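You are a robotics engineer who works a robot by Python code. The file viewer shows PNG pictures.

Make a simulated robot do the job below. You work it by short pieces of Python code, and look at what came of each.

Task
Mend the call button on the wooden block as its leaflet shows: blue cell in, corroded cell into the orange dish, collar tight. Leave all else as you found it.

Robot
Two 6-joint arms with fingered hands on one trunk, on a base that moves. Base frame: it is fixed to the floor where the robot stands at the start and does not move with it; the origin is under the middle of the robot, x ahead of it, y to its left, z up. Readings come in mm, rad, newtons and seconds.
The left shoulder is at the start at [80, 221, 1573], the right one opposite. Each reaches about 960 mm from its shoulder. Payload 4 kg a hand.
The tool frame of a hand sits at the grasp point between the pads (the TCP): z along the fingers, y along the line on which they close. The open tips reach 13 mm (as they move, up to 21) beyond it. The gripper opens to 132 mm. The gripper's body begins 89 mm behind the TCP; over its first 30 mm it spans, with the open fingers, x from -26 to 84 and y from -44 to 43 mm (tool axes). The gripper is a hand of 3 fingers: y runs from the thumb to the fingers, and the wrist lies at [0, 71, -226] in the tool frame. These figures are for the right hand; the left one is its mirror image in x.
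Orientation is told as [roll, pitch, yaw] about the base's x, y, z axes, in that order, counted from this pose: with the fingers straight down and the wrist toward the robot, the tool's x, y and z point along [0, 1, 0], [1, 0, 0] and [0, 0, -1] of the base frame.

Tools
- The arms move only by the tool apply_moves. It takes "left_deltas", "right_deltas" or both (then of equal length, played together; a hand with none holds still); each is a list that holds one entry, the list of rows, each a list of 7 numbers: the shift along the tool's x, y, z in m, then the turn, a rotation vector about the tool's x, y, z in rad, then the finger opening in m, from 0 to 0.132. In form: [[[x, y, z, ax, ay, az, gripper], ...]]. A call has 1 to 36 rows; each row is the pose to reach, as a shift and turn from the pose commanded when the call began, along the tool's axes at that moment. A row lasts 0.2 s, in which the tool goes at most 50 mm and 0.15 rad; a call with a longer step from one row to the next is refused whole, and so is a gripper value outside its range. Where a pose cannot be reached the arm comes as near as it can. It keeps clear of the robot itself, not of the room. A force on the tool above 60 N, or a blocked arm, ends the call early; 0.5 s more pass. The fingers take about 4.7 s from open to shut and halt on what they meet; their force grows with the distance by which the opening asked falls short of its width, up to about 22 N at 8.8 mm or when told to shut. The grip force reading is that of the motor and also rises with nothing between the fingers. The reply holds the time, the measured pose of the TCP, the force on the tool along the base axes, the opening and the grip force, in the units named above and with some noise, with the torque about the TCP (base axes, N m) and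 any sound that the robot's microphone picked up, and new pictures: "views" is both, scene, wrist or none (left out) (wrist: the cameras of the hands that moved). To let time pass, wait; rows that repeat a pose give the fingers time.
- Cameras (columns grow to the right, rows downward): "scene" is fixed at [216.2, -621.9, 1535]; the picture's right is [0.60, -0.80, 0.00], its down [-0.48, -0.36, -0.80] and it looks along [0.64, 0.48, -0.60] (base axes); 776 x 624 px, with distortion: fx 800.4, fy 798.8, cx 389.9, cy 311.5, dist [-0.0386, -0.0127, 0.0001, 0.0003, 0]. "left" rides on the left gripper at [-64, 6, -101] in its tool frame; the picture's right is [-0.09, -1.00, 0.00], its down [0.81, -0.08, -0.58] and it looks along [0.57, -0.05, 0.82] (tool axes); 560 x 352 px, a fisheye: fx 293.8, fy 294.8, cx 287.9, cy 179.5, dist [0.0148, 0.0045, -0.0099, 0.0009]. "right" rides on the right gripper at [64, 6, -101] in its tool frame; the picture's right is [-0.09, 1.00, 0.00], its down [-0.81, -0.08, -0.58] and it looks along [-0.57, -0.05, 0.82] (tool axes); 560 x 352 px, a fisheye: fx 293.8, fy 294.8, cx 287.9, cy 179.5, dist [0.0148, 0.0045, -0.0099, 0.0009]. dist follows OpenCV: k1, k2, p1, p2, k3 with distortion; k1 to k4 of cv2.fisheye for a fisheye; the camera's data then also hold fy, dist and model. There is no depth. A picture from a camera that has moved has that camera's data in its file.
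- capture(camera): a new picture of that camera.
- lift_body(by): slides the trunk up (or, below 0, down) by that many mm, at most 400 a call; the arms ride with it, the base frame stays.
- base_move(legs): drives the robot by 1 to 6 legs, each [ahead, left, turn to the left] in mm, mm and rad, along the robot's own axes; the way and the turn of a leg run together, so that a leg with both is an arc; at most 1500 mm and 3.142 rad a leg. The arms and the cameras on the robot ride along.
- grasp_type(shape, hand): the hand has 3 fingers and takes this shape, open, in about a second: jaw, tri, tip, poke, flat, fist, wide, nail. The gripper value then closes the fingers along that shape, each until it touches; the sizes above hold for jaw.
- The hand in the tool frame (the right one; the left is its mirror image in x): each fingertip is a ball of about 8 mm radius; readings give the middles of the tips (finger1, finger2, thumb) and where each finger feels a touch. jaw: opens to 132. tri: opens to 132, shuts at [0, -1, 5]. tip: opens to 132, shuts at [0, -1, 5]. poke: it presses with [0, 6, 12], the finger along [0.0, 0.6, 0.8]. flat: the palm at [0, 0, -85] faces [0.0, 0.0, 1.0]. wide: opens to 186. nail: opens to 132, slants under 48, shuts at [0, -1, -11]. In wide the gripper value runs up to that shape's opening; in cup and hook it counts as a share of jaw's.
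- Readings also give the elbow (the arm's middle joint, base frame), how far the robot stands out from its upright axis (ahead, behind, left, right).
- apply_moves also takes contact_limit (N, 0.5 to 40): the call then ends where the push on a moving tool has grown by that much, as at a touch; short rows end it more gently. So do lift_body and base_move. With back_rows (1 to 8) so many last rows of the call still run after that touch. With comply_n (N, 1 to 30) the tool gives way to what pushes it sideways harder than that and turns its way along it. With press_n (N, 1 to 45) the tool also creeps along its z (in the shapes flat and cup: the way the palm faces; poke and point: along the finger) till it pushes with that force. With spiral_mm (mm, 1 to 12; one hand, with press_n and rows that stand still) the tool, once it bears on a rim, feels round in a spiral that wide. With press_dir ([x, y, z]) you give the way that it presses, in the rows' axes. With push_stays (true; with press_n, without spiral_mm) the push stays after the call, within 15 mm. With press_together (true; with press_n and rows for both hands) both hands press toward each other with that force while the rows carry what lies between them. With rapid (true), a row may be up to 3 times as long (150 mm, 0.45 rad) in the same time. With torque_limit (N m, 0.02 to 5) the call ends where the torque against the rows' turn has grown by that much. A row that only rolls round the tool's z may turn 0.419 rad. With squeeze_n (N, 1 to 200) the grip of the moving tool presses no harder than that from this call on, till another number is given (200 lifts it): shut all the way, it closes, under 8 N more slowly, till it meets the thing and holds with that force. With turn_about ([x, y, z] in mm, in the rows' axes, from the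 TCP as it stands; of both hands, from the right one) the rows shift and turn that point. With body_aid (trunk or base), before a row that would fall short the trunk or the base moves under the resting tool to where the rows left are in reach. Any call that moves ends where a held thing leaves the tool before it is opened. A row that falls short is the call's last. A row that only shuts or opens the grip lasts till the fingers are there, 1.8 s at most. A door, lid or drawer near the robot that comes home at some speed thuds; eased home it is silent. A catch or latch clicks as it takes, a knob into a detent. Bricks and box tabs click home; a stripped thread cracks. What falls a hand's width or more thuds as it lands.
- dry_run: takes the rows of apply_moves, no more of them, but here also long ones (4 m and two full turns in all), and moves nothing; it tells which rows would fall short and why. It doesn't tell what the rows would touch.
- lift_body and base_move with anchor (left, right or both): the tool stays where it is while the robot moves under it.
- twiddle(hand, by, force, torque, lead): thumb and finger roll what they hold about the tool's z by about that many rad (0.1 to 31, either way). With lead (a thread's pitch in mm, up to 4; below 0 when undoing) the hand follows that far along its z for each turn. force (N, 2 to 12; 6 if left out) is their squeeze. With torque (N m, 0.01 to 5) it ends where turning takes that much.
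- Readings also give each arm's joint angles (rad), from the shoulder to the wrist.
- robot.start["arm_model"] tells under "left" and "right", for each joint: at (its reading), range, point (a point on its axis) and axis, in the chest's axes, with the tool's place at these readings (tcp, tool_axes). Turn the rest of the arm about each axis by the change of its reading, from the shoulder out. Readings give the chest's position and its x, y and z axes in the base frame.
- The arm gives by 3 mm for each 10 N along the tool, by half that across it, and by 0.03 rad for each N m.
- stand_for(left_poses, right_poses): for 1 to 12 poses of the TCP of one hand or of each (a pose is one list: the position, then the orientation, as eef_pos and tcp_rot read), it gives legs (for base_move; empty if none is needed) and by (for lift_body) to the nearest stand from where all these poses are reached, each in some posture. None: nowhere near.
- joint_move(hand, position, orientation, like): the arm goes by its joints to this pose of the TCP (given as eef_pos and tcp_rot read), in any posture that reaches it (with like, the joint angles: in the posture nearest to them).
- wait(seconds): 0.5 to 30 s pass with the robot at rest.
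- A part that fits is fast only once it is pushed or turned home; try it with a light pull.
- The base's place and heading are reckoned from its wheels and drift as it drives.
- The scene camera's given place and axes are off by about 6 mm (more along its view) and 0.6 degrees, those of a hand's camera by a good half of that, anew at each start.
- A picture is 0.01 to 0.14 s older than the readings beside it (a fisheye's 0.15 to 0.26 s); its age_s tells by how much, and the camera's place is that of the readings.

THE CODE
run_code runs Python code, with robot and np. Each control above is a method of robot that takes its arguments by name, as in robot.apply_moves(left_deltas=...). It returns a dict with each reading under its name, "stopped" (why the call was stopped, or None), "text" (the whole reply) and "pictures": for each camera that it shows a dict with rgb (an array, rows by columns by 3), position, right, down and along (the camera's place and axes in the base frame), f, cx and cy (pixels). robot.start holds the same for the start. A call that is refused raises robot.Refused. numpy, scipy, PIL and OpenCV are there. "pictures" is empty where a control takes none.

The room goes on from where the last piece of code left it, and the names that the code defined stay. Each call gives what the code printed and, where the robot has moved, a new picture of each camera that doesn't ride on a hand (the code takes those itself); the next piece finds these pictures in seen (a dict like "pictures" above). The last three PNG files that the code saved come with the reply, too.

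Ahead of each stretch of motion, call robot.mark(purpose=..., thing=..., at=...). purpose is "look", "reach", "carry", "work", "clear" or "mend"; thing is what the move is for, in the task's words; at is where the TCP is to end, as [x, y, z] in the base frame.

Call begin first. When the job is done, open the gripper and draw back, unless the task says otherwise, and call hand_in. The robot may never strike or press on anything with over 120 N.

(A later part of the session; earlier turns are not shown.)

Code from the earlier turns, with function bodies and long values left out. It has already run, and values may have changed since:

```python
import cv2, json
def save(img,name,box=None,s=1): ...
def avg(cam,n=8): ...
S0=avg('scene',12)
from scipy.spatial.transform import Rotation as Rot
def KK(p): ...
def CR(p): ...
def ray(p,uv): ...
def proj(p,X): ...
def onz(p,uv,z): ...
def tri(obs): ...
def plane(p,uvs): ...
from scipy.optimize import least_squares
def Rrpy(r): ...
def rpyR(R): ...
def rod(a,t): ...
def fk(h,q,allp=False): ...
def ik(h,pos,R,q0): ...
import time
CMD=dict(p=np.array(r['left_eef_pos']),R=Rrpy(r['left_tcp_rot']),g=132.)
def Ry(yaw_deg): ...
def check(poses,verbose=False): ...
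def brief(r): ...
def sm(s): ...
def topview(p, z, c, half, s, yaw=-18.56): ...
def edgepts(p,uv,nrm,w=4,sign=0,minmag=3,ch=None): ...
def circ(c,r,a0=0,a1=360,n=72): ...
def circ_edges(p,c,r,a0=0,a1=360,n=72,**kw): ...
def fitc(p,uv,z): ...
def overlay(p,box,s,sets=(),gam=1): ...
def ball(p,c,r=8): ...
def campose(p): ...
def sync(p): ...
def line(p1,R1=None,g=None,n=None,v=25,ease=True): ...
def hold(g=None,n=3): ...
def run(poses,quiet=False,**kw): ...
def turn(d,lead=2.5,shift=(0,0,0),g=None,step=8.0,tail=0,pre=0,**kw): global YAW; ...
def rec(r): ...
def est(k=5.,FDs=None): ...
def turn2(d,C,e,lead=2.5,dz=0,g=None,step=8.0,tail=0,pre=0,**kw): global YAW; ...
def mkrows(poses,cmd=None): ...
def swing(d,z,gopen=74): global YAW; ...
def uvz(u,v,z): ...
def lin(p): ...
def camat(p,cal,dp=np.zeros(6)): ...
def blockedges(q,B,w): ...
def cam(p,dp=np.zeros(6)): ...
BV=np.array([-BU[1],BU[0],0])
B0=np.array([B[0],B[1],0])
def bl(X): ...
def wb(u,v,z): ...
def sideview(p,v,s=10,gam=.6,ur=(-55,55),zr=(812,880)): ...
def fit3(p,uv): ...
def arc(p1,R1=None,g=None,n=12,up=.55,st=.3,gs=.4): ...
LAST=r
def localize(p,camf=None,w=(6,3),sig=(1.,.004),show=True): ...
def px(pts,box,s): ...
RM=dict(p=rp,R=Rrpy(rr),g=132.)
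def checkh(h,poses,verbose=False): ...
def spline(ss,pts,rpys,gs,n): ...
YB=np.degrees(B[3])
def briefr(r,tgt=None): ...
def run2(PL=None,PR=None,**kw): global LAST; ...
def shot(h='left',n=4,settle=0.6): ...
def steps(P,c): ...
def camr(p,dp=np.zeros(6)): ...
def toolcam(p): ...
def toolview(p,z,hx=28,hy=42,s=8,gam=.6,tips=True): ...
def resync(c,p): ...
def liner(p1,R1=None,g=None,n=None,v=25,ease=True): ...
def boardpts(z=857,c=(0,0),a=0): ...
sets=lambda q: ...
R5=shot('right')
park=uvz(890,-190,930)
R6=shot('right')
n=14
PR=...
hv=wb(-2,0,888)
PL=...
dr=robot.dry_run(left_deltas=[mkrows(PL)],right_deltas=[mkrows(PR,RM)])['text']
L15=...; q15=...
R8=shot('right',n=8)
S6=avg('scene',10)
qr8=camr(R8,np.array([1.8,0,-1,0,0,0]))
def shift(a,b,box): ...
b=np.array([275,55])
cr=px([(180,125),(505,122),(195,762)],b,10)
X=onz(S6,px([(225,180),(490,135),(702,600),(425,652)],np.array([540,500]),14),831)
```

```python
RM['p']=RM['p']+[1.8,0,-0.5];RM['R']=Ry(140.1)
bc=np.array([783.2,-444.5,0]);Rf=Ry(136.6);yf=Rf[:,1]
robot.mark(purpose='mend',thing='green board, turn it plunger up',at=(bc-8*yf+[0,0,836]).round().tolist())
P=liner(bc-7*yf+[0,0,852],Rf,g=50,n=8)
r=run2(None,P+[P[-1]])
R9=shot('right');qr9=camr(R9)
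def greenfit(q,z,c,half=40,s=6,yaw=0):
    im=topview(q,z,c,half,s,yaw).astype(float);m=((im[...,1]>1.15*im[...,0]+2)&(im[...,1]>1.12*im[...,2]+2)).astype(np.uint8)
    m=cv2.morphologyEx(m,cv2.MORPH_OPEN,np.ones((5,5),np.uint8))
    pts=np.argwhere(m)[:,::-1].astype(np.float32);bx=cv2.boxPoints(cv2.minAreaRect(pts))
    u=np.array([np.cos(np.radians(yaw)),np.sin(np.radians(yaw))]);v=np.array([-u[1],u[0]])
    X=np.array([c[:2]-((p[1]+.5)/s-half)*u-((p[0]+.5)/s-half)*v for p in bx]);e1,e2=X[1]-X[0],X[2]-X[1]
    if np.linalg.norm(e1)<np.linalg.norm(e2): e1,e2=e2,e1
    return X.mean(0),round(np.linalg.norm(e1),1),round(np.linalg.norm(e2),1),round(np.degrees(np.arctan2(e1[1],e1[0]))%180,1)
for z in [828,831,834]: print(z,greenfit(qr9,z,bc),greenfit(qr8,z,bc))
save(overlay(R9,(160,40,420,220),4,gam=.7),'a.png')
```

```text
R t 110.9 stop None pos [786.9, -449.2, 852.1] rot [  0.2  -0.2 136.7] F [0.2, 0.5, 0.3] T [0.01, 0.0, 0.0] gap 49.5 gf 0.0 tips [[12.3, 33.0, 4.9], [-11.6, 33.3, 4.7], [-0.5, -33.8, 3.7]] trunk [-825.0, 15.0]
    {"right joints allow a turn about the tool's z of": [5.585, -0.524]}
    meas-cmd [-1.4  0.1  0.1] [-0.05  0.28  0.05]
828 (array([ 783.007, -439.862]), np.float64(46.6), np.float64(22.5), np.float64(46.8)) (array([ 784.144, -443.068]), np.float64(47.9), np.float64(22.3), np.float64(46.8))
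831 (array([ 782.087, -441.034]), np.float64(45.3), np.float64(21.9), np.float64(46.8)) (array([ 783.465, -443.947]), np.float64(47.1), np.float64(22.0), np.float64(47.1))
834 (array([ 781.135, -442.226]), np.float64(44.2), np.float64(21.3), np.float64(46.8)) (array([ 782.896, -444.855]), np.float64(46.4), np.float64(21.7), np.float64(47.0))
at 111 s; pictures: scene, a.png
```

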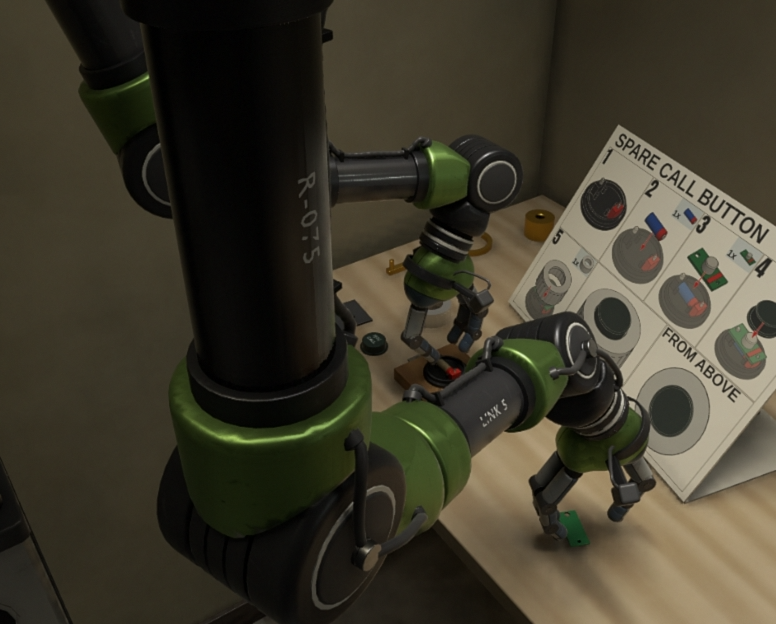

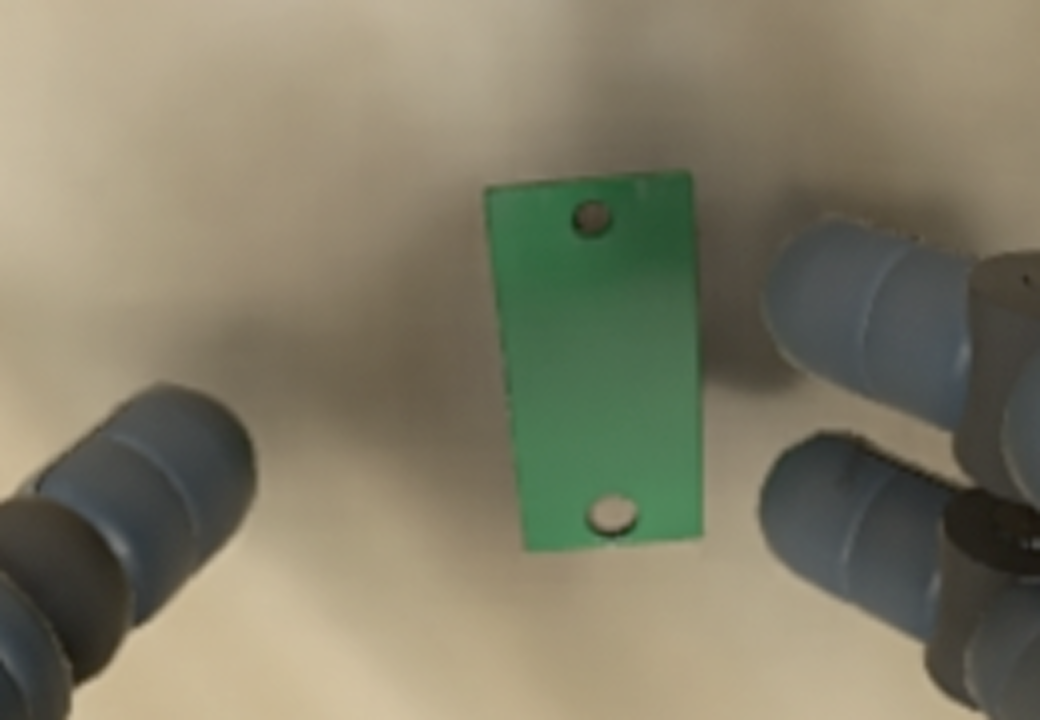

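```python
bc=np.array([782.5,-440.5,0]);a=bc-11*yf
P=[(a+[0,0,z],Rf,50) for z in [847,843,840,838.5,837.5,836.7,836,835.3,834.6,834,833.4]]
r=run2(None,P,contact_limit=1.5)
R10=shot('right');print(RM['p'])
q=toolcam(R10)
save(toolview(R10,4,hx=32,hy=45,s=10),'a.png')
```

```text
R t 113.8 stop stopped in row 11 (right hand): the force on the tool changed by as much as was asked; the commanded pose now lies on the row's line, as far along as the tool got pos [789.3, -449.0, 834.6] rot [  0.2  -0.2 136.7] F [0.2, -0.6, -0.2] T [0.04, 0.01, 0.02] gap 49.6 gf 0.0 tips [[12.3, 33.0, 4.9], [-11.6, 33.3, 4.7], [-0.5, -33.8, 3.7]] trunk [-825.0, 15.0]
    {"right joints allow a turn about the tool's z of": [5.585, -0.524], 'stopped in row 11 (right hand)': "the force on the tool changed by as much as was asked; the commanded pose now lies on the row's line, as far along as the tool got"}
    meas-cmd [-1.2 -0.9  1.2] [-0.05  0.28  0.05]
[ 789.3 -449.   834.6]
at 114 s; pictures: scene, a.png
```

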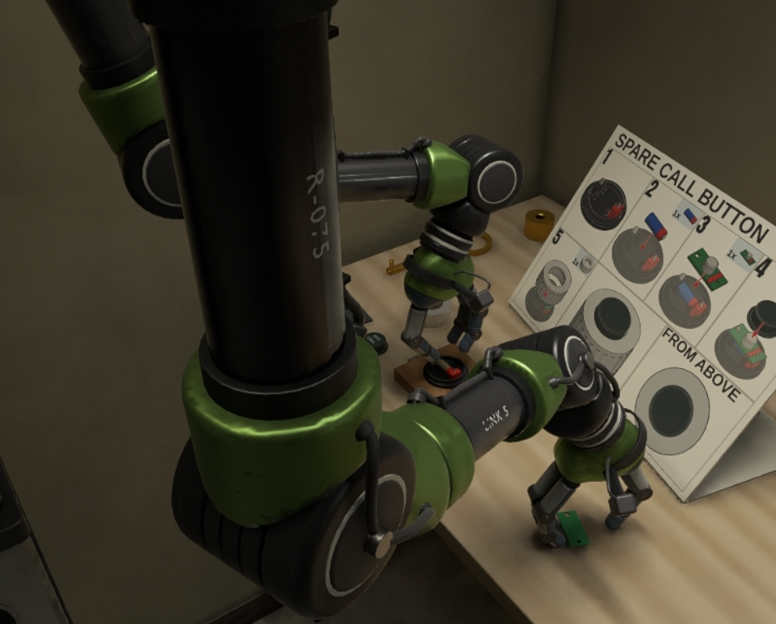

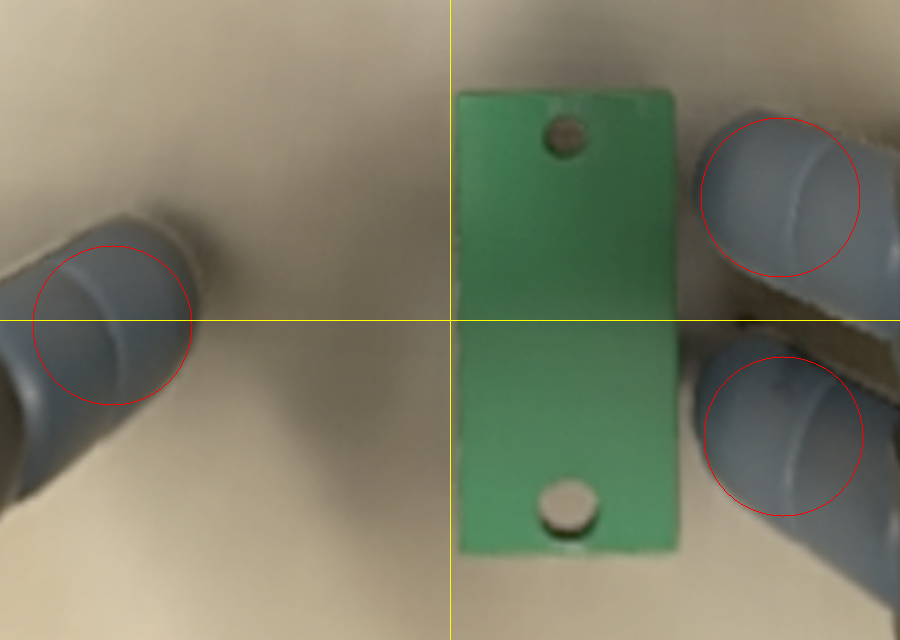

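```python
RM.update(p=np.r_[a[:2],834.7],R=Rf);s0=RM['p'].copy()
path=[(1.5,0.2),(3,0.3),(4.5,1),(6,2),(7.5,3.1),(9,4.2),(10.5,5.3),(12,6.4),(13.5,7.4),(15,8.3),(17,9),(19,9.5),(21,9.8),(23,9.8),(23,9.8)]
r=run2(None,[(s0-s*yf+[0,0,z],Rf,50) for s,z in path],contact_limit=4)
R11=shot('right');S7=avg('scene',6)
save(overlay(R11,(160,40,420,220),4,gam=.7),'a.png');save(overlay(S7,(530,470,660,570),7,gam=.7),'b.png')
```

```text
R t 117.0 stop None pos [804.9, -464.6, 844.1] rot [  0.2  -0.2 136.7] F [0.2, 0.0, 0.1] T [0.02, 0.01, 0.04] gap 49.5 gf 0.0 tips [[12.3, 33.0, 4.9], [-11.6, 33.3, 4.7], [-0.5, -33.8, 3.7]] trunk [-825.0, 15.0]
    {"right joints allow a turn about the tool's z of": [5.585, -0.524]}
    meas-cmd [-2.3 -0.7 -0.4] [-0.05  0.28  0.05]
at 117 s; pictures: scene, a.png, b.png
```

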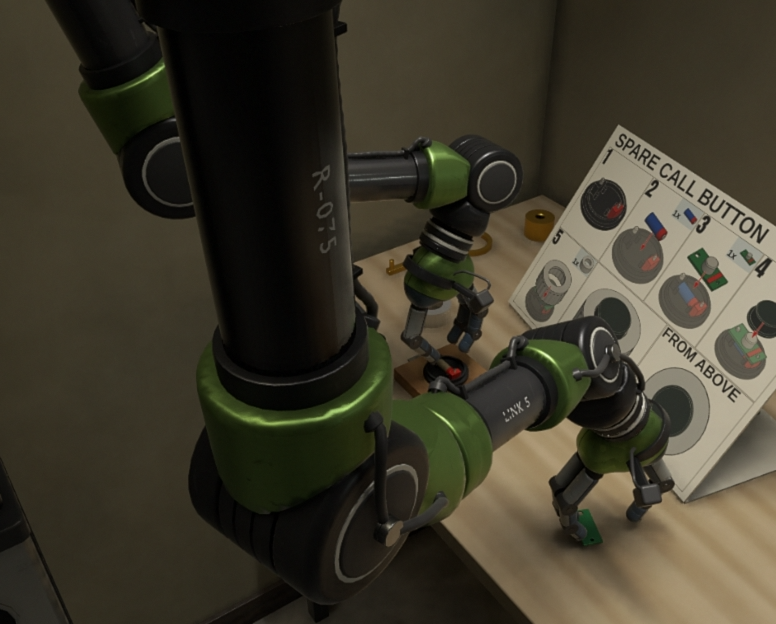

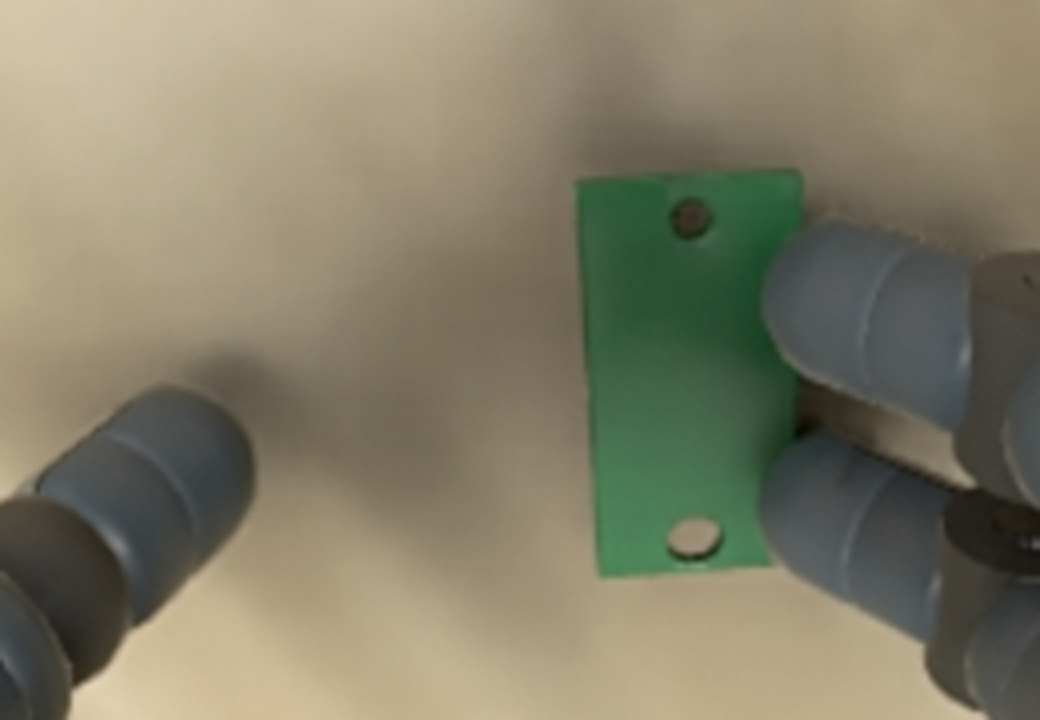

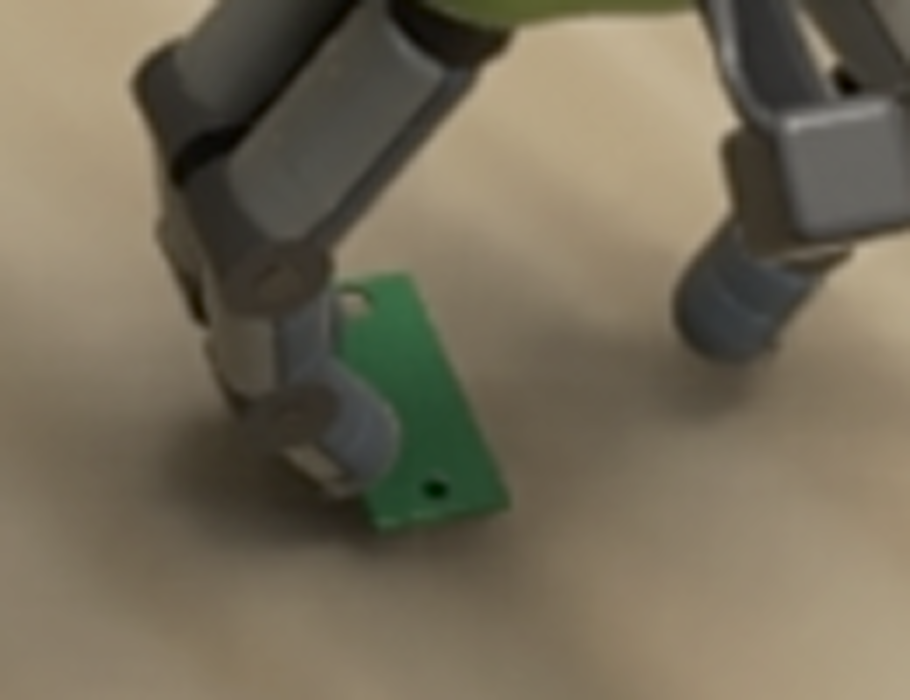

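```python
def fitboard(q,obs,x0):
    M=np.array([o[0] for o in obs],float);uv=np.array([o[1] for o in obs],float)
    s=least_squares(lambda x:(proj(q,Rot.from_rotvec(x[3:]).apply(M)+x[:3])-uv).ravel(),x0,x_scale='jac')
    print('pos',s.x[:3],'rot',np.degrees(s.x[3:]),'res',abs(s.fun).max());return s.x
b=np.array([160,40])
fitboard(toolcam(R11),[((23,-11,0),px((575,179),b,4)),((23,11,0),px((803,169),b,4)),((-23,-11,0),px((598,578),b,4)),((18.5,0,0),px((690,216),b,4)),((-18.5,0,0),px((695,540),b,4))],[0,16,12,0,0,0])
fitboard(toolcam(R9),[((23,-11,0),px((484,187),b,4)),((23,11,0),px((693,170),b,4)),((-23,-11,0),px((524,551),b,4)),((-23,11,0),px((705,538),b,4)),((18.5,0,0),px((592,217),b,4)),((-18.5,0,0),px((612,516),b,4))],[0,16,12,0,0,0])
save(overlay(R11,(280,70,420,200),8,gam=.5),'a.png')
L16=shot(settle=0);save(overlay(L16,(160,90,420,220),5,gam=.45),'b.png')
```

```text
pos [-0.395 19.222 13.824] rot [-1.819 -1.871  0.579] res 0.25060957086633096
pos [-3.308 10.335 24.472] rot [-0.906 -1.022 -0.336] res 0.44515848967529337
at 117 s; pictures: a.png, b.png
```

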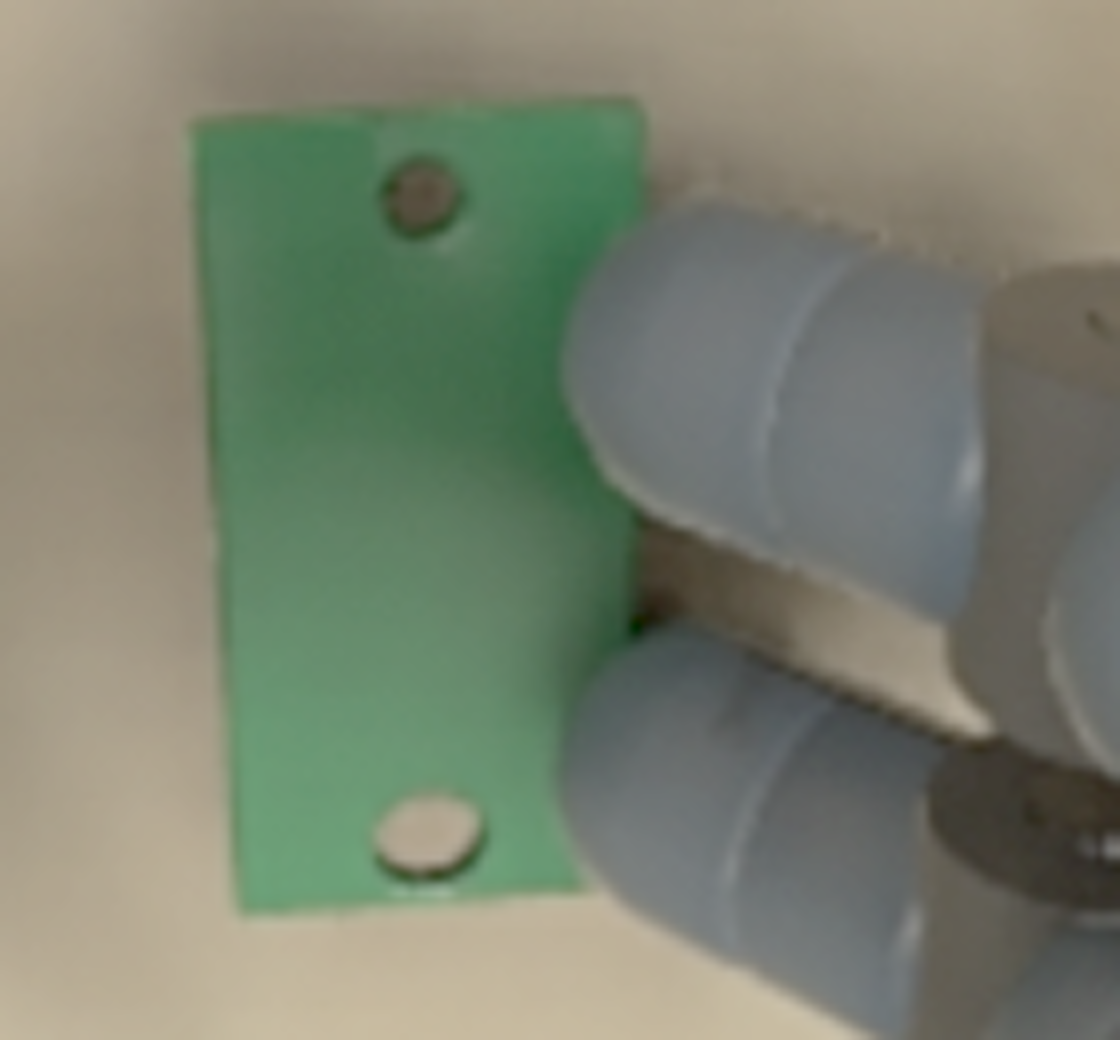

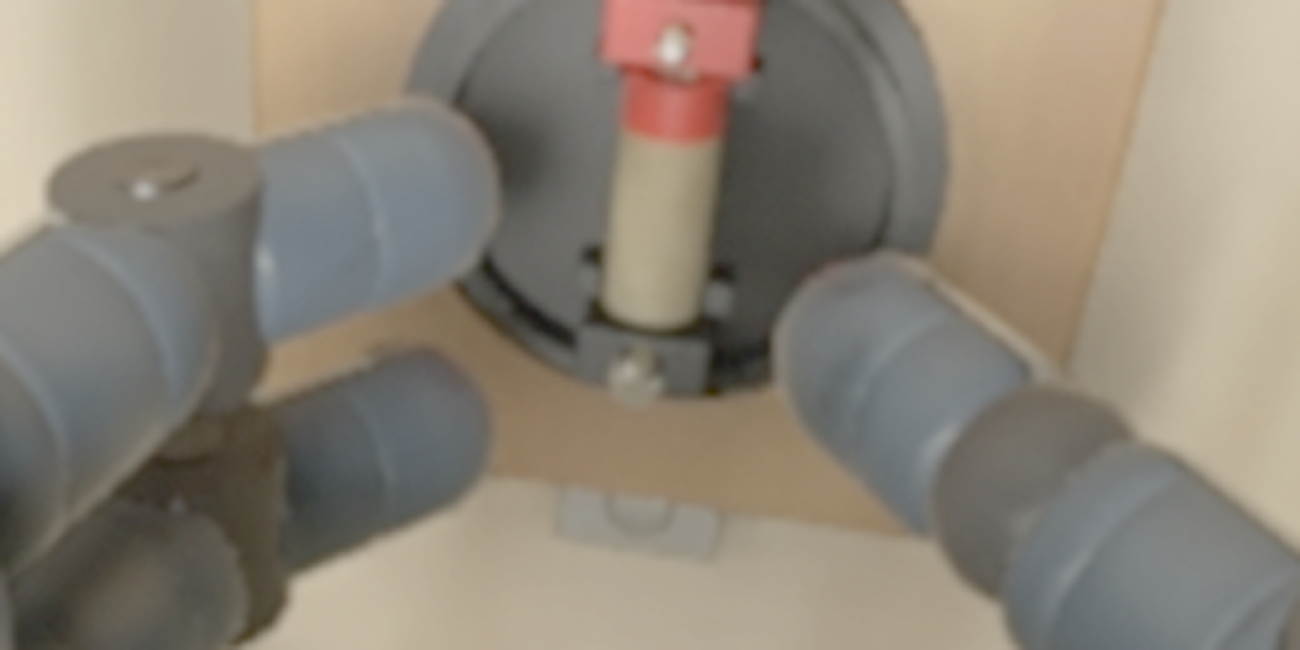

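```python
def sim2d(keys,par,T=1.2,dt=1.5e-4,init=None,nrec=12,h0=0):
    # keys: (frac, mid s, mid z, pitch deg (thumb higher +), centre distance D); complex plane s+iz
    keys=np.array(keys,float);N=len(par['mt']);bc=par['bc'];k2=33.
    c=par['ds']+1j*bc;th=np.zeros(N)
    if init is not None: c,th=init[0].copy(),init[1].copy()
    v=np.zeros(N,complex);w=np.zeros(N)
    Vt=np.array([-7,7,-11+9.6j,11+9.6j,-11+11.3j,11+11.3j])[:,None]-1j*bc
    K=4e5;Cd=350.;S=np.zeros((12,N));mu=np.r_[[par['mt']]*6,[par['mf']]*2,[par['mn']]*2,[par['mf']]*2]
    n=int(T/dt);ts=np.arange(n+1)/n;kk=[np.interp(ts,keys[:,0],keys[:,j]) for j in range(1,5)]
    e=np.exp(1j*np.radians(kk[2]));m=kk[0]+1j*kk[1];f=m-e*kk[3]/2;t=m+e*kk[3]/2
    Pp=np.stack([f,t,f+e*(2.5-8.4j),t+e*(-2.5-8.4j),f,t],1);Pv=np.diff(Pp,axis=0)/dt;rad=np.array([8,8,.6,.6,8,8])[:,None];lat=np.array([12.,0])[:,None]
    out=[]
    for i in range(n):
        E=np.exp(1j*th);r1=Vt*E;pen1=-(c+r1).imag
        L=(Pp[i][:,None]+1j*par['dz']-c)/E+1j*bc
        d=np.empty((6,N),complex)
        d[:4]=L[:4]-(np.clip(L[:4].real,-11,11)+1j*np.clip(L[:4].imag,9.6,11.3))
        rr=np.hypot(L[4:].real,lat);dr=np.maximum(rr-7,0);db=L[4:].imag-np.clip(L[4:].imag,0,9.6)
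        d[4:]=dr*L[4:].real/rr+1j*db;dist=abs(d);dist[4:]=np.hypot(dr,db)
        nn=-d/(abs(d)+1e-9)*E;r2=(L-d-1j*bc)*E
        r=np.r_[r1,r2];nr=np.r_[np.full((6,N),1j),nn];pen=np.r_[pen1,rad-dist]
        vr=v+1j*w*r;vr[6:]-=Pv[i][:,None];vl=vr*np.conj(nr)
        Fn=np.where(pen>0,np.maximum(K*pen-Cd*vl.real,0),0)
        S=np.clip(S+vl.imag*dt,-mu*Fn/K,mu*Fn/K);Ft=np.clip(-K*S-.5*Cd*vl.imag,-mu*Fn,mu*Fn)
        F=(Fn+1j*Ft)*nr;v=v+(F.sum(0)-9810j)*dt;w=w+(np.conj(r)*F).imag.sum(0)/k2*dt;c=c+v*dt;th=th+w*dt
        if (i+1)%(n//nrec)==0: out.append((round(ts[i+1],2),-np.degrees(th),c.copy(),pen[6:].max(0)))
    return out,(c,th)
rng=np.random.default_rng(0);N=40
par=dict(mt=rng.uniform(.15,.45,N),mf=rng.uniform(.4,1.2,N),mn=rng.uniform(.2,.8,N),bc=rng.uniform(6,8.5,N),ds=rng.normal(0,.6,N),dz=rng.normal(0,.4,N))
def show(o):
    for t,ph,c,pen in o: print(t,'phi',np.percentile(ph,[0,10,50,90,100]).round(),'s',np.percentile(c.real,[10,50,90]).round(1),'z',np.median(c.imag).round(1),'pen',np.percentile(pen,[50,90]).round(2))
t0=time.time()
o,_=sim2d([(0,12,9.2,0,66),(.1,15,9.5,0,66),(.7,27,17.5,0,66),(1,35,19,0,66)],par,T=.6,nrec=3);show(o)
ok=o[-1][1]>20;print('first try would have worked for',np.c_[par['mt'],par['mf']][ok].round(2).tolist(),time.time()-t0)
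def FT(fr,f,t):
    f=complex(*f);t=complex(*t);return (fr,(f+t).real/2,(f+t).imag/2,np.degrees(np.angle(t-f)),abs(t-f))
keys=[FT(0,(-19.8,14),(10,21)),FT(.15,(-18.5,11),(11.3,18)),FT(.3,(-15.5,9.3),(14.3,16.3)),FT(.55,(-7,10),(22.8,17)),FT(.9,(1,15),(30.8,22)),FT(1,(1,15),(30.8,22))]
o,st=sim2d(keys,par,T=1,nrec=10);show(o);print(np.array(keys))
```

```text
0.33 phi [ 0.  0.  0. 10. 10.] s [5.1 5.5 5.6] z 7.4 pen [0.01 0.01]
0.67 phi [-0.  0.  0. 29. 29.] s [ 9.3 10.  10.3] z 7.9 pen [0.01 0.01]
1.0 phi [ 0.  0.  0. 68. 70.] s [14.8 16.1 17.3] z 7.9 pen [0.   0.01]
first try would have worked for [[0.39, 0.71], [0.42, 1.11], [0.37, 0.9], [0.43, 1.07], [0.39, 1.03], [0.41, 1.1], [0.41, 0.76], [0.45, 0.56], [0.44, 1.15], [0.36, 0.9], [0.37, 1.16], [0.42, 1.2], [0.43, 1.16]] 0.41980648040771484
0.1 phi [ 1.  2.  4. 37. 60.] s [-1.   0.4  1.1] z 7.8 pen [0.57 0.6 ]
0.2 phi [  4.   9.  13.  67. 112.] s [-2.3  1.4  2.2] z 8.6 pen [0.6  0.72]
0.3 phi [ 20.  22.  58.  69. 118.] s [-2.2  0.4  3.8] z 9.3 pen [0.   0.82]
0.4 phi [ 23.  29.  67.  69. 125.] s [0.5 1.5 5.3] z 9.4 pen [0.   0.01]
0.5 phi [ 25.  31.  67.  70. 125.] s [2.5 4.5 6.1] z 9.4 pen [0.   0.01]
0.6 phi [ 29.  38.  67.  72. 125.] s [4.9 7.1 8.3] z 9.4 pen [0.   0.02]
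0.7 phi [ 36.  48.  67.  79. 125.] s [ 7.4  9.  10.2] z 9.3 pen [0.01 0.02]
0.8 phi [ 45.  64.  67.  86. 125.] s [ 9.6 10.6 12.2] z 9.3 pen [0.01 0.02]
0.9 phi [ 56.  67.  67.  94. 125.] s [10.1 11.2 14.3] z 9.3 pen [-0.06  0.01]
1.0 phi [ 67.  67.  67.  94. 125.] s [10.1 11.2 14.3] z 9.3 pen [-0.06  0.01]
[[ 0.    -4.9   17.5   13.219 30.611]
 [ 0.15  -3.6   14.5   13.219 30.611]
 [ 0.3   -0.6   12.8   13.219 30.611]
 [ 0.55   7.9   13.5   13.219 30.611]
 [ 0.9   15.9   18.5   13.219 30.611]
 [ 1.    15.9   18.5   13.219 30.611]]
at 117 s; pictures: none, as the robot has not moved
```

```python
N=60
par=dict(mt=rng.uniform(.15,.37,N),mf=rng.uniform(.4,1.2,N),mn=rng.uniform(.15,.8,N),bc=rng.uniform(6,8.5,N),ds=rng.normal(0,.7,N),dz=rng.normal(0,.4,N))
for f0,t0_ in [((-22,12),(8.3,20.8)),((-21,12.2),(8.3,20.8)),((-23,12.8),(8.0,20.8))]:
    dn=f0[1]-9.4
    tr=[(0,-.5,1.5),(.08,0,0),(.2,2.5,-dn*.45),(.35,6,-dn),(.6,15,-dn+.3),(.9,24,-dn+5),(1,24,-dn+5)]
    keys=[FT(a,(f0[0]+s,f0[1]+z),(t0_[0]+s,t0_[1]+z)) for a,s,z in tr]
    o,st=sim2d(keys,par,T=1.6,nrec=10);print(np.array(keys[1]));show(o)
# stage 2 from the leaning state
th=np.full(N,-np.radians(67.4));c=7+(1j*par['bc']-7)*np.exp(1j*th)+par['ds']
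for T in [1.,.3,.17]:
    o,_=sim2d([(0,25,17.5,0,66),(.5,65,21,0,66),(1,65,21,0,66)],par,T=2*T,init=(c,th),nrec=1);print('push',T,(abs(o[-1][1]-180)<10).mean(),np.sort(par['mt'][abs(o[-1][1]-180)<10])[:3])
for D in [19.5,18.5,17.9]:
  for al in [-30,-40]:
    o,_=sim2d([(0,12,15.5,0,27),(.25,12,17,0,D+.5),(.6,17,17.5,al,D),(.9,19,19,al,34),(1,19,19,al,34)],par,T=1.6,init=(c,th),nrec=5);print('couple',D,al);show(o[1:])
```

```text
[ 0.08  -6.85  16.4   16.195 31.552]
0.1 phi [ 0. -0.  0.  3.  5.] s [-0.6  0.2  1.2] z 7.4 pen [0.02 0.21]
0.2 phi [ 3.  6. 12. 19. 67.] s [0.2 1.4 2.6] z 8.3 pen [0.18 0.43]
0.3 phi [11. 13. 20. 67. 67.] s [0.4 2.  3.3] z 9.3 pen [0.01 0.02]
0.4 phi [10. 12. 14. 67. 67.] s [1.7 2.8 3.5] z 8.9 pen [0.01 0.01]
0.5 phi [ 9. 12. 15. 67. 67.] s [2.9 6.3 7. ] z 8.9 pen [0.01 0.01]
0.6 phi [ 8. 13. 15. 67. 67.] s [ 6.1  9.8 10.5] z 8.9 pen [0.01 0.01]
0.7 phi [ 5. 18. 22. 67. 68.] s [ 8.9 12.1 13. ] z 9.3 pen [0.01 0.02]
0.8 phi [ 0. 26. 31. 67. 68.] s [11.4 13.8 15.1] z 9.6 pen [0.   0.02]
0.9 phi [ 0. 35. 41. 67. 67.] s [13.7 15.4 17. ] z 9.7 pen [0.   0.01]
1.0 phi [ 0. 35. 42. 67. 67.] s [13.7 16.  20.9] z 9.5 pen [0. 0.]
[ 0.08  -6.35  16.5   16.358 30.536]
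0.1 phi [ 0. -0.  0.  3.  3.] s [-0.6  0.2  1.2] z 7.4 pen [0.03 0.21]
0.2 phi [ 3.  6. 12. 23. 67.] s [0.2 1.4 2.5] z 8.4 pen [0.2  0.45]
0.3 phi [13. 17. 21. 67. 67.] s [0.2 2.  3.6] z 9.3 pen [0.01 0.04]
0.4 phi [15. 15. 19. 67. 67.] s [1.5 2.8 3.8] z 9.2 pen [0.01 0.01]
0.5 phi [15. 16. 26. 67. 67.] s [3.  5.1 7. ] z 9.3 pen [0.   0.01]
0.6 phi [16. 16. 32. 67. 67.] s [ 4.7  7.9 10.4] z 9.3 pen [0.01 0.01]
0.7 phi [22. 23. 43. 67. 68.] s [ 8.  10.5 12.7] z 9.6 pen [0.   0.02]
0.8 phi [29. 31. 56. 67. 68.] s [11.3 12.8 14.5] z 9.6 pen [0.   0.05]
0.9 phi [38. 41. 67. 67. 67.] s [13.2 14.7 16.1] z 9.4 pen [0.   0.01]
1.0 phi [39. 41. 67. 67. 67.] s [13.2 14.8 21.5] z 9.3 pen [0.   0.01]
[ 0.08  -7.5   16.8   14.47  32.016]
0.1 phi [ 0. -0.  0.  3.  6.] s [-0.6  0.2  1.2] z 7.4 pen [0.05 0.25]
0.2 phi [ 2.  7. 11. 25. 67.] s [0.1 1.5 2.8] z 8.3 pen [0.41 0.6 ]
0.3 phi [ 9. 17. 23. 67. 67.] s [-0.8  1.8  4.6] z 9.2 pen [0.01 0.61]
0.4 phi [ 13.  15.  44.  67. 147.] s [-0.6  1.9  6.8] z 9.3 pen [0.01 0.35]
0.5 phi [ 14.  15.  67.  67. 180.] s [1.3 4.6 8.5] z 9.3 pen [0.   0.01]
0.6 phi [ 14.  16.  67.  67. 180.] s [4.4 6.1 9.3] z 9.3 pen [0.01 0.01]
0.7 phi [ 20.  22.  67.  68. 180.] s [ 7.2  8.8 11.2] z 9.3 pen [0.   0.01]
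0.8 phi [ 28.  31.  67.  67. 180.] s [ 9.4 10.9 13. ] z 9.3 pen [0.   0.01]
0.9 phi [ 37.  41.  67.  67. 180.] s [10.8 12.4 14.8] z 9.4 pen [0.   0.01]
1.0 phi [ 37.  41.  67.  67. 180.] s [10.8 12.4 18.7] z 9.3 pen [0.   0.01]
push 1.0 0.0 []
push 0.3 0.0 []
push 0.17 0.05 [0.325 0.336 0.351]
couple 19.5 -30
0.4 phi [72. 76. 76. 78. 80.] s [11.8 12.7 13.3] z 10.1 pen [0.03 0.06]
0.6 phi [95. 95. 95. 95. 95.] s [12.4 13.4 14.1] z 11.3 pen [0.03 0.03]
0.8 phi [67. 84. 85. 85. 86.] s [10.5 11.6 12.3] z 10.7 pen [0. 0.]
1.0 phi [67. 67. 74. 77. 78.] s [ 8.7  9.9 11.1] z 10.0 pen [0.01 0.02]
couple 19.5 -40
0.4 phi [73. 80. 80. 80. 81.] s [11.3 12.2 12.8] z 10.4 pen [0.04 0.07]
0.6 phi [105. 105. 105. 105. 105.] s [11.3 12.3 12.9] z 11.6 pen [0.02 0.02]
0.8 phi [ 85.  91.  93.  94. 125.] s [ 8.8  9.9 10.6] z 11.1 pen [0. 0.]
1.0 phi [ 29.  67.  67.  67. 134.] s [3.8 4.5 8. ] z 9.3 pen [-0.85 -0.19]
couple 18.5 -30
0.4 phi [82. 82. 83. 83. 83.] s [11.  11.9 12.5] z 10.6 pen [0.04 0.06]
0.6 phi [102. 102. 103. 103. 103.] s [11.5 12.5 13.2] z 11.6 pen [0.03 0.04]
0.8 phi [67. 91. 92. 92. 92.] s [ 9.4 10.5 11.2] z 11.1 pen [0. 0.]
1.0 phi [67. 82. 84. 85. 85.] s [7.9 9.  9.8] z 10.7 pen [0.01 0.01]
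couple 18.5 -40
0.4 phi [86. 87. 87. 87. 87.] s [10.5 11.4 12. ] z 10.8 pen [0.04 0.05]
0.6 phi [113. 113. 113. 113. 113.] s [10.3 11.2 11.9] z 11.6 pen [0.02 0.03]
0.8 phi [ 99. 100. 131. 132. 132.] s [ 7.6 14.9 15.5] z 10.8 pen [0.01 0.01]
1.0 phi [ -0.  67. 139. 140. 140.] s [ 0.6 16.3 16.9] z 9.9 pen [0.01 0.01]
couple 17.9 -30
0.4 phi [83. 84. 86. 88. 89.] s [10.5 11.6 12.3] z 10.7 pen [0.19 0.3 ]
0.6 phi [103. 105. 109. 110. 110.] s [10.7 11.8 12.7] z 11.6 pen [0.09 0.22]
0.8 phi [ 67.  94.  97. 128. 129.] s [ 8.3 10.3 15.6] z 11.2 pen [0. 0.]
1.0 phi [ 67.  86.  89. 136. 136.] s [ 6.7  8.9 17. ] z 10.9 pen [0.01 0.01]
couple 17.9 -40
0.4 phi [87. 88. 90. 92. 93.] s [10.1 11.1 11.8] z 10.9 pen [0.19 0.32]
0.6 phi [119. 120. 120. 120. 120.] s [ 9.3 10.2 10.9] z 11.8 pen [0.05 0.06]
0.8 phi [135. 136. 136. 137. 137.] s [12.5 13.3 13.8] z 10.4 pen [0.01 0.01]
1.0 phi [143. 143. 144. 144. 154.] s [13.9 14.6 15.1] z 9.7 pen [0.01 0.01]
at 117 s; pictures: none, as the robot has not moved
```

```python
import types
def variant(fn,a,b):
    cs=tuple((a if x==(2.5-8.4j) else b if x==(-2.5-8.4j) else x) if isinstance(x,complex) else x for x in fn.__code__.co_consts)
    return types.FunctionType(fn.__code__.replace(co_consts=cs),fn.__globals__,argdefs=fn.__defaults__)
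simB=variant(sim2d,-1.5-8.3j,1.5-8.3j)
for f0,t0_ in [((-21,12.4),(8.5,20.0)),((-20.7,12.4),(9.3,19.8))]:
    dn=f0[1]-9.3
    tr=[(0,-.3,2),(.08,0,0),(.2,2,-dn*.5),(.35,5.5,-dn),(.55,12,-dn+.3),(.9,23,-dn+8),(1,23,-dn+8)]
    keys=[FT(a,(f0[0]+s,f0[1]+z),(t0_[0]+s,t0_[1]+z)) for a,s,z in tr];print(np.array(keys[1]))
    for fn in (sim2d,simB):
        o,st=fn(keys,par,T=1.6,nrec=10);show([o[i] for i in (1,2,3,5,9)]);print()
bl_=onz(S0,(509,303),819);br_=onz(S0,(685,502),819);e=(bl_-br_)/np.linalg.norm(bl_-br_)
d=ray(S0,(618,125));t=((bl_-S0['position'])@e)/(d@e);tp=S0['position']+t*d;print('leaflet top rel',tp-bl_)
bc=RM['p']+Rf@[-0.2,19.2,0];bc[2]=0;print(bc)
def Rpitch(al): return Rf@Rot.from_rotvec([np.radians(al),0,0]).as_matrix()
print('thumb dir',Rpitch(16)@[0,-1,0])
def pose2d(s,z,al,D,o=None):
    o=bc if o is None else o;R=Rpitch(al-np.degrees(0.7/D))
    return (o-s*yf+[0,0,820.5+z]-R@[0,-.35,4.65],R,max(D-16.8,0))
checkh('right',[pose2d(-6,18,14,30.5),pose2d(17,21,14,30.5),pose2d(25,18,-10,18),pose2d(28,18,-38,18)],True)
```

```text
[ 0.08  -6.25  16.2   14.447 30.463]
0.2 phi [ 3.  6.  8. 20. 67.] s [0.1 1.7 2.6] z 8.0 pen [0.6 0.6]
0.3 phi [ 16.  18.  21.  67. 133.] s [-1.5  3.5  4.3] z 8.9 pen [0.6  0.85]
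0.4 phi [ 19.  32.  67.  81. 134.] s [-0.9  4.1  6.5] z 9.4 pen [-0.01  0.65]
0.6 phi [ 24.  67.  67.  68. 134.] s [4.9 6.  7. ] z 9.3 pen [0.   0.02]
1.0 phi [ 67.  67.  72.  81. 180.] s [ 9.9 10.8 13. ] z 9.8 pen [0.01 0.01]

0.2 phi [ 1.  3.  6. 10. 29.] s [-0.1  0.8  1.9] z 7.8 pen [0.26 0.49]
0.3 phi [ 13.  15.  20.  30. 116.] s [1.1 2.3 3.7] z 8.9 pen [0.29 0.75]
0.4 phi [ 17.  19.  31.  67. 180.] s [0.1 2.2 5.8] z 9.4 pen [0.   0.23]
0.6 phi [ 23.  26.  36.  67. 180.] s [4.3 5.7 8.5] z 9.4 pen [0.   0.01]
1.0 phi [ 67.  67.  67.  74. 180.] s [10.3 11.5 15.3] z 9.3 pen [-0.06  0.01]

[ 0.08  -5.7   16.1   13.856 30.899]
0.2 phi [ 6.  8. 10. 67. 68.] s [-1.6  1.7  2.6] z 8.4 pen [0.6 0.6]
0.3 phi [16. 20. 23. 67. 97.] s [-2.4  3.2  4.4] z 9.1 pen [0.31 0.75]
0.4 phi [ 19.  28.  67.  76. 137.] s [-1.   1.8  6.4] z 9.4 pen [-0.06  0.01]
0.6 phi [ 25.  41.  67.  68. 180.] s [5.1 6.3 7.1] z 9.3 pen [0.01 0.01]
1.0 phi [ 67.  67.  72.  76. 180.] s [10.1 11.1 12.4] z 9.6 pen [0.01 0.01]

0.2 phi [ 2.  4.  8. 12. 51.] s [0.1 1.  2.1] z 7.9 pen [0.26 0.53]
0.3 phi [15. 17. 23. 55. 92.] s [0.4 2.4 3.7] z 9.3 pen [0.07 0.6 ]
0.4 phi [17. 19. 22. 67. 67.] s [0.2 2.  5.1] z 9.4 pen [0.   0.01]
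0.6 phi [23. 26. 36. 67. 68.] s [3.5 5.3 7. ] z 9.5 pen [0.   0.01]
1.0 phi [67. 67. 67. 72. 74.] s [10.8 11.7 15. ] z 9.4 pen [-0.02  0.01]

leaflet top rel [123.719 -75.487 266.068]
[ 793.391 -450.524    0.   ]
thumb dir [ 0.698 -0.66   0.276]
[ 889. -171.  843.] [-0.468 -0.21   0.     1.437 -0.995 -0.847 -1.681] 0.0
[ 910. -181.  846.] [-0.404 -0.176  0.     1.416 -0.975 -0.804 -1.742] 0.0
[ 919. -185.  843.] [-0.18   0.006  0.     1.318 -0.341 -0.951 -2.371] 0.0
[ 923. -187.  842.] [-0.031  0.362  0.     0.782  0.002 -1.149 -2.667] 0.0
right ik worst 0.0 margin 0.335 maxstep 0.634 qend [-0.031  0.362  0.     0.782  0.002 -1.149 -2.667]
at 117 s; pictures: none, as the robot has not moved
```

```python
f0,t0_=(-20.4,12.2),(10.3,19.9);dn=f0[1]-9.3
tr=[(0,-.3,2),(.08,0,0),(.2,2,-dn*.5),(.35,5.5,-dn),(.55,12,-dn+.3),(.9,22,-dn+7.5),(1,22,-dn+7.5)]
keys=[FT(a,(f0[0]+s,f0[1]+z),(t0_[0]+s,t0_[1]+z)) for a,s,z in tr];print(np.array(keys[1]))
for fn in (sim2d,simB):
    o,st=fn(keys,par,T=1.6,nrec=10);show([o[i] for i in (1,2,3,9)]);print()
_,ms,mz,al,D=keys[1]
P=[]
for i in range(1,9):
    s=sm(i/8);P.append(pose2d(19.5+(ms-.5-19.5)*sm(i/5),28.6+(mz+9-28.6)*sm((i-4)/4) if i>1 else 24,al*s,66.8+(D-66.8)*min(1,max(0,(i-1)/6))))
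P+=[P[-1],pose2d(ms-.5,mz+5,al,D),pose2d(ms-.5,mz+3,al,D),pose2d(ms-.5,mz+3,al,D)]
r=run2(None,P)
R12=shot('right')
def finger2d(r):
    R=RM['R'];X=np.array(r['right_fingertips'])@R.T+RM['p']-bc;return np.c_[-X@yf,X[:,2]-820.5].round(1)
print(finger2d(r))
g=greenfit(camr(R12),830.5,bc);print(g,-(g[0]-bc[:2])@yf[:2],(g[0]-bc[:2])@Rf[:2,0])
save(overlay(R12,(190,70,400,220),5,gam=.6),'a.png')
```

```text
[ 0.08  -5.05  16.05  14.08  31.651]
0.2 phi [ 2.  9. 19. 67. 68.] s [-0.4  0.8  2.9] z 8.9 pen [0.03 0.6 ]
0.3 phi [ 4. 14. 21. 67. 67.] s [-0.9  1.3  4.5] z 9.2 pen [0.01 0.6 ]
0.4 phi [ 5. 16. 24. 67. 67.] s [-0.4  2.7  5.5] z 9.3 pen [0.   0.01]
1.0 phi [  0.  67.  67.  71. 113.] s [10.  11.3 18.8] z 9.4 pen [-0.16  0.01]

0.2 phi [-1.  2.  6. 13. 24.] s [0.4 0.8 2. ] z 7.9 pen [0.13 0.3 ]
0.3 phi [-2. 14. 19. 28. 37.] s [1.7 2.6 3.6] z 9.2 pen [0.04 0.11]
0.4 phi [-3. 16. 18. 20. 27.] s [1.5 2.7 3.4] z 9.1 pen [0.01 0.01]
1.0 phi [ 0. 67. 67. 67. 68.] s [11.4 15.8 18.9] z 9.3 pen [-3.04 -0.45]

R t 119.6 stop None pos [787.2, -446.2, 843.1] rot [  0.1  12.8 136.7] F [-0.5, -0.3, -0.5] T [0.01, 0.01, 0.05] gap 15.7 gf 0.1 tips [[11.4, 14.7, 4.8], [-11.2, 16.3, 4.1], [-0.1, -16.3, 4.0]] trunk [-825.0, 15.0]
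    {"right joints allow a turn about the tool's z of": [5.236, -0.524]}
    meas-cmd [-1.2 -0.4 -0.9] [-0.02  0.06  0.1 ]
[[-20.2  15.6]
 [-21.9  15.9]
 [  9.9  23.2]]
(array([ 792.077, -450.292]), np.float64(45.7), np.float64(22.8), np.float64(46.3)) -1.1131352355639412 0.7345980125730418
at 120 s; pictures: scene, a.png
```

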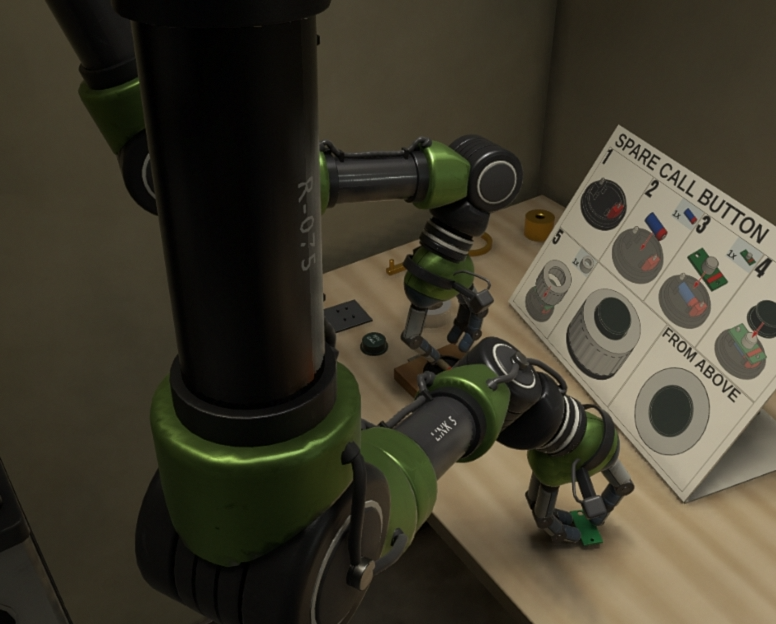

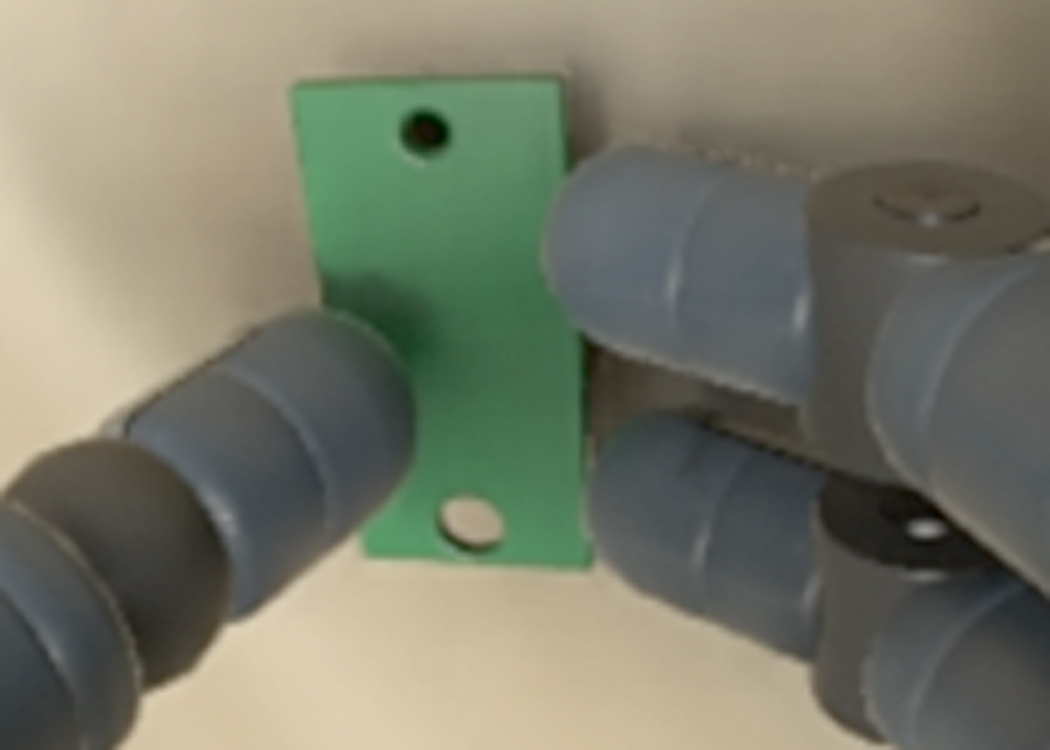

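```python
bc=bc+1.2*yf
tr=[(-.3,1.5),(-.1,.5),(.4,-.3),(1.2,-1.0),(2,-1.6),(3,-2.1),(4.2,-2.6),(5.5,-3.0),(7,-3.0),(8.5,-3.0),(10,-2.9),(10,-2.9)]
r=run2(None,[pose2d(ms+s,mz+z,al,D) for s,z in tr],contact_limit=3)
R13=shot('right');S7=avg('scene',6);print(finger2d(r))
save(overlay(R13,(190,70,400,220),5,gam=.6),'a.png');save(overlay(S7,(530,470,660,570),7,gam=.7),'b.png')
```

```text
R t 122.4 stop None pos [793.9, -452.4, 838.5] rot [  0.1  12.8 136.7] F [1.3, -0.3, 0.7] T [0.03, -0.02, 0.01] gap 16.2 gf 0.0 tips [[11.4, 14.7, 4.8], [-11.2, 16.3, 4.1], [1.0, -16.9, 4.4]] trunk [-825.0, 15.0]
    {"right joints allow a turn about the tool's z of": [5.236, -0.524]}
    meas-cmd [-1.2 -0.2  0.4] [-0.02  0.06  0.1 ]
[[ -9.7   9.7]
 [-11.4  10. ]
 [ 21.   17.1]]
at 122 s; pictures: scene, a.png, b.png
```

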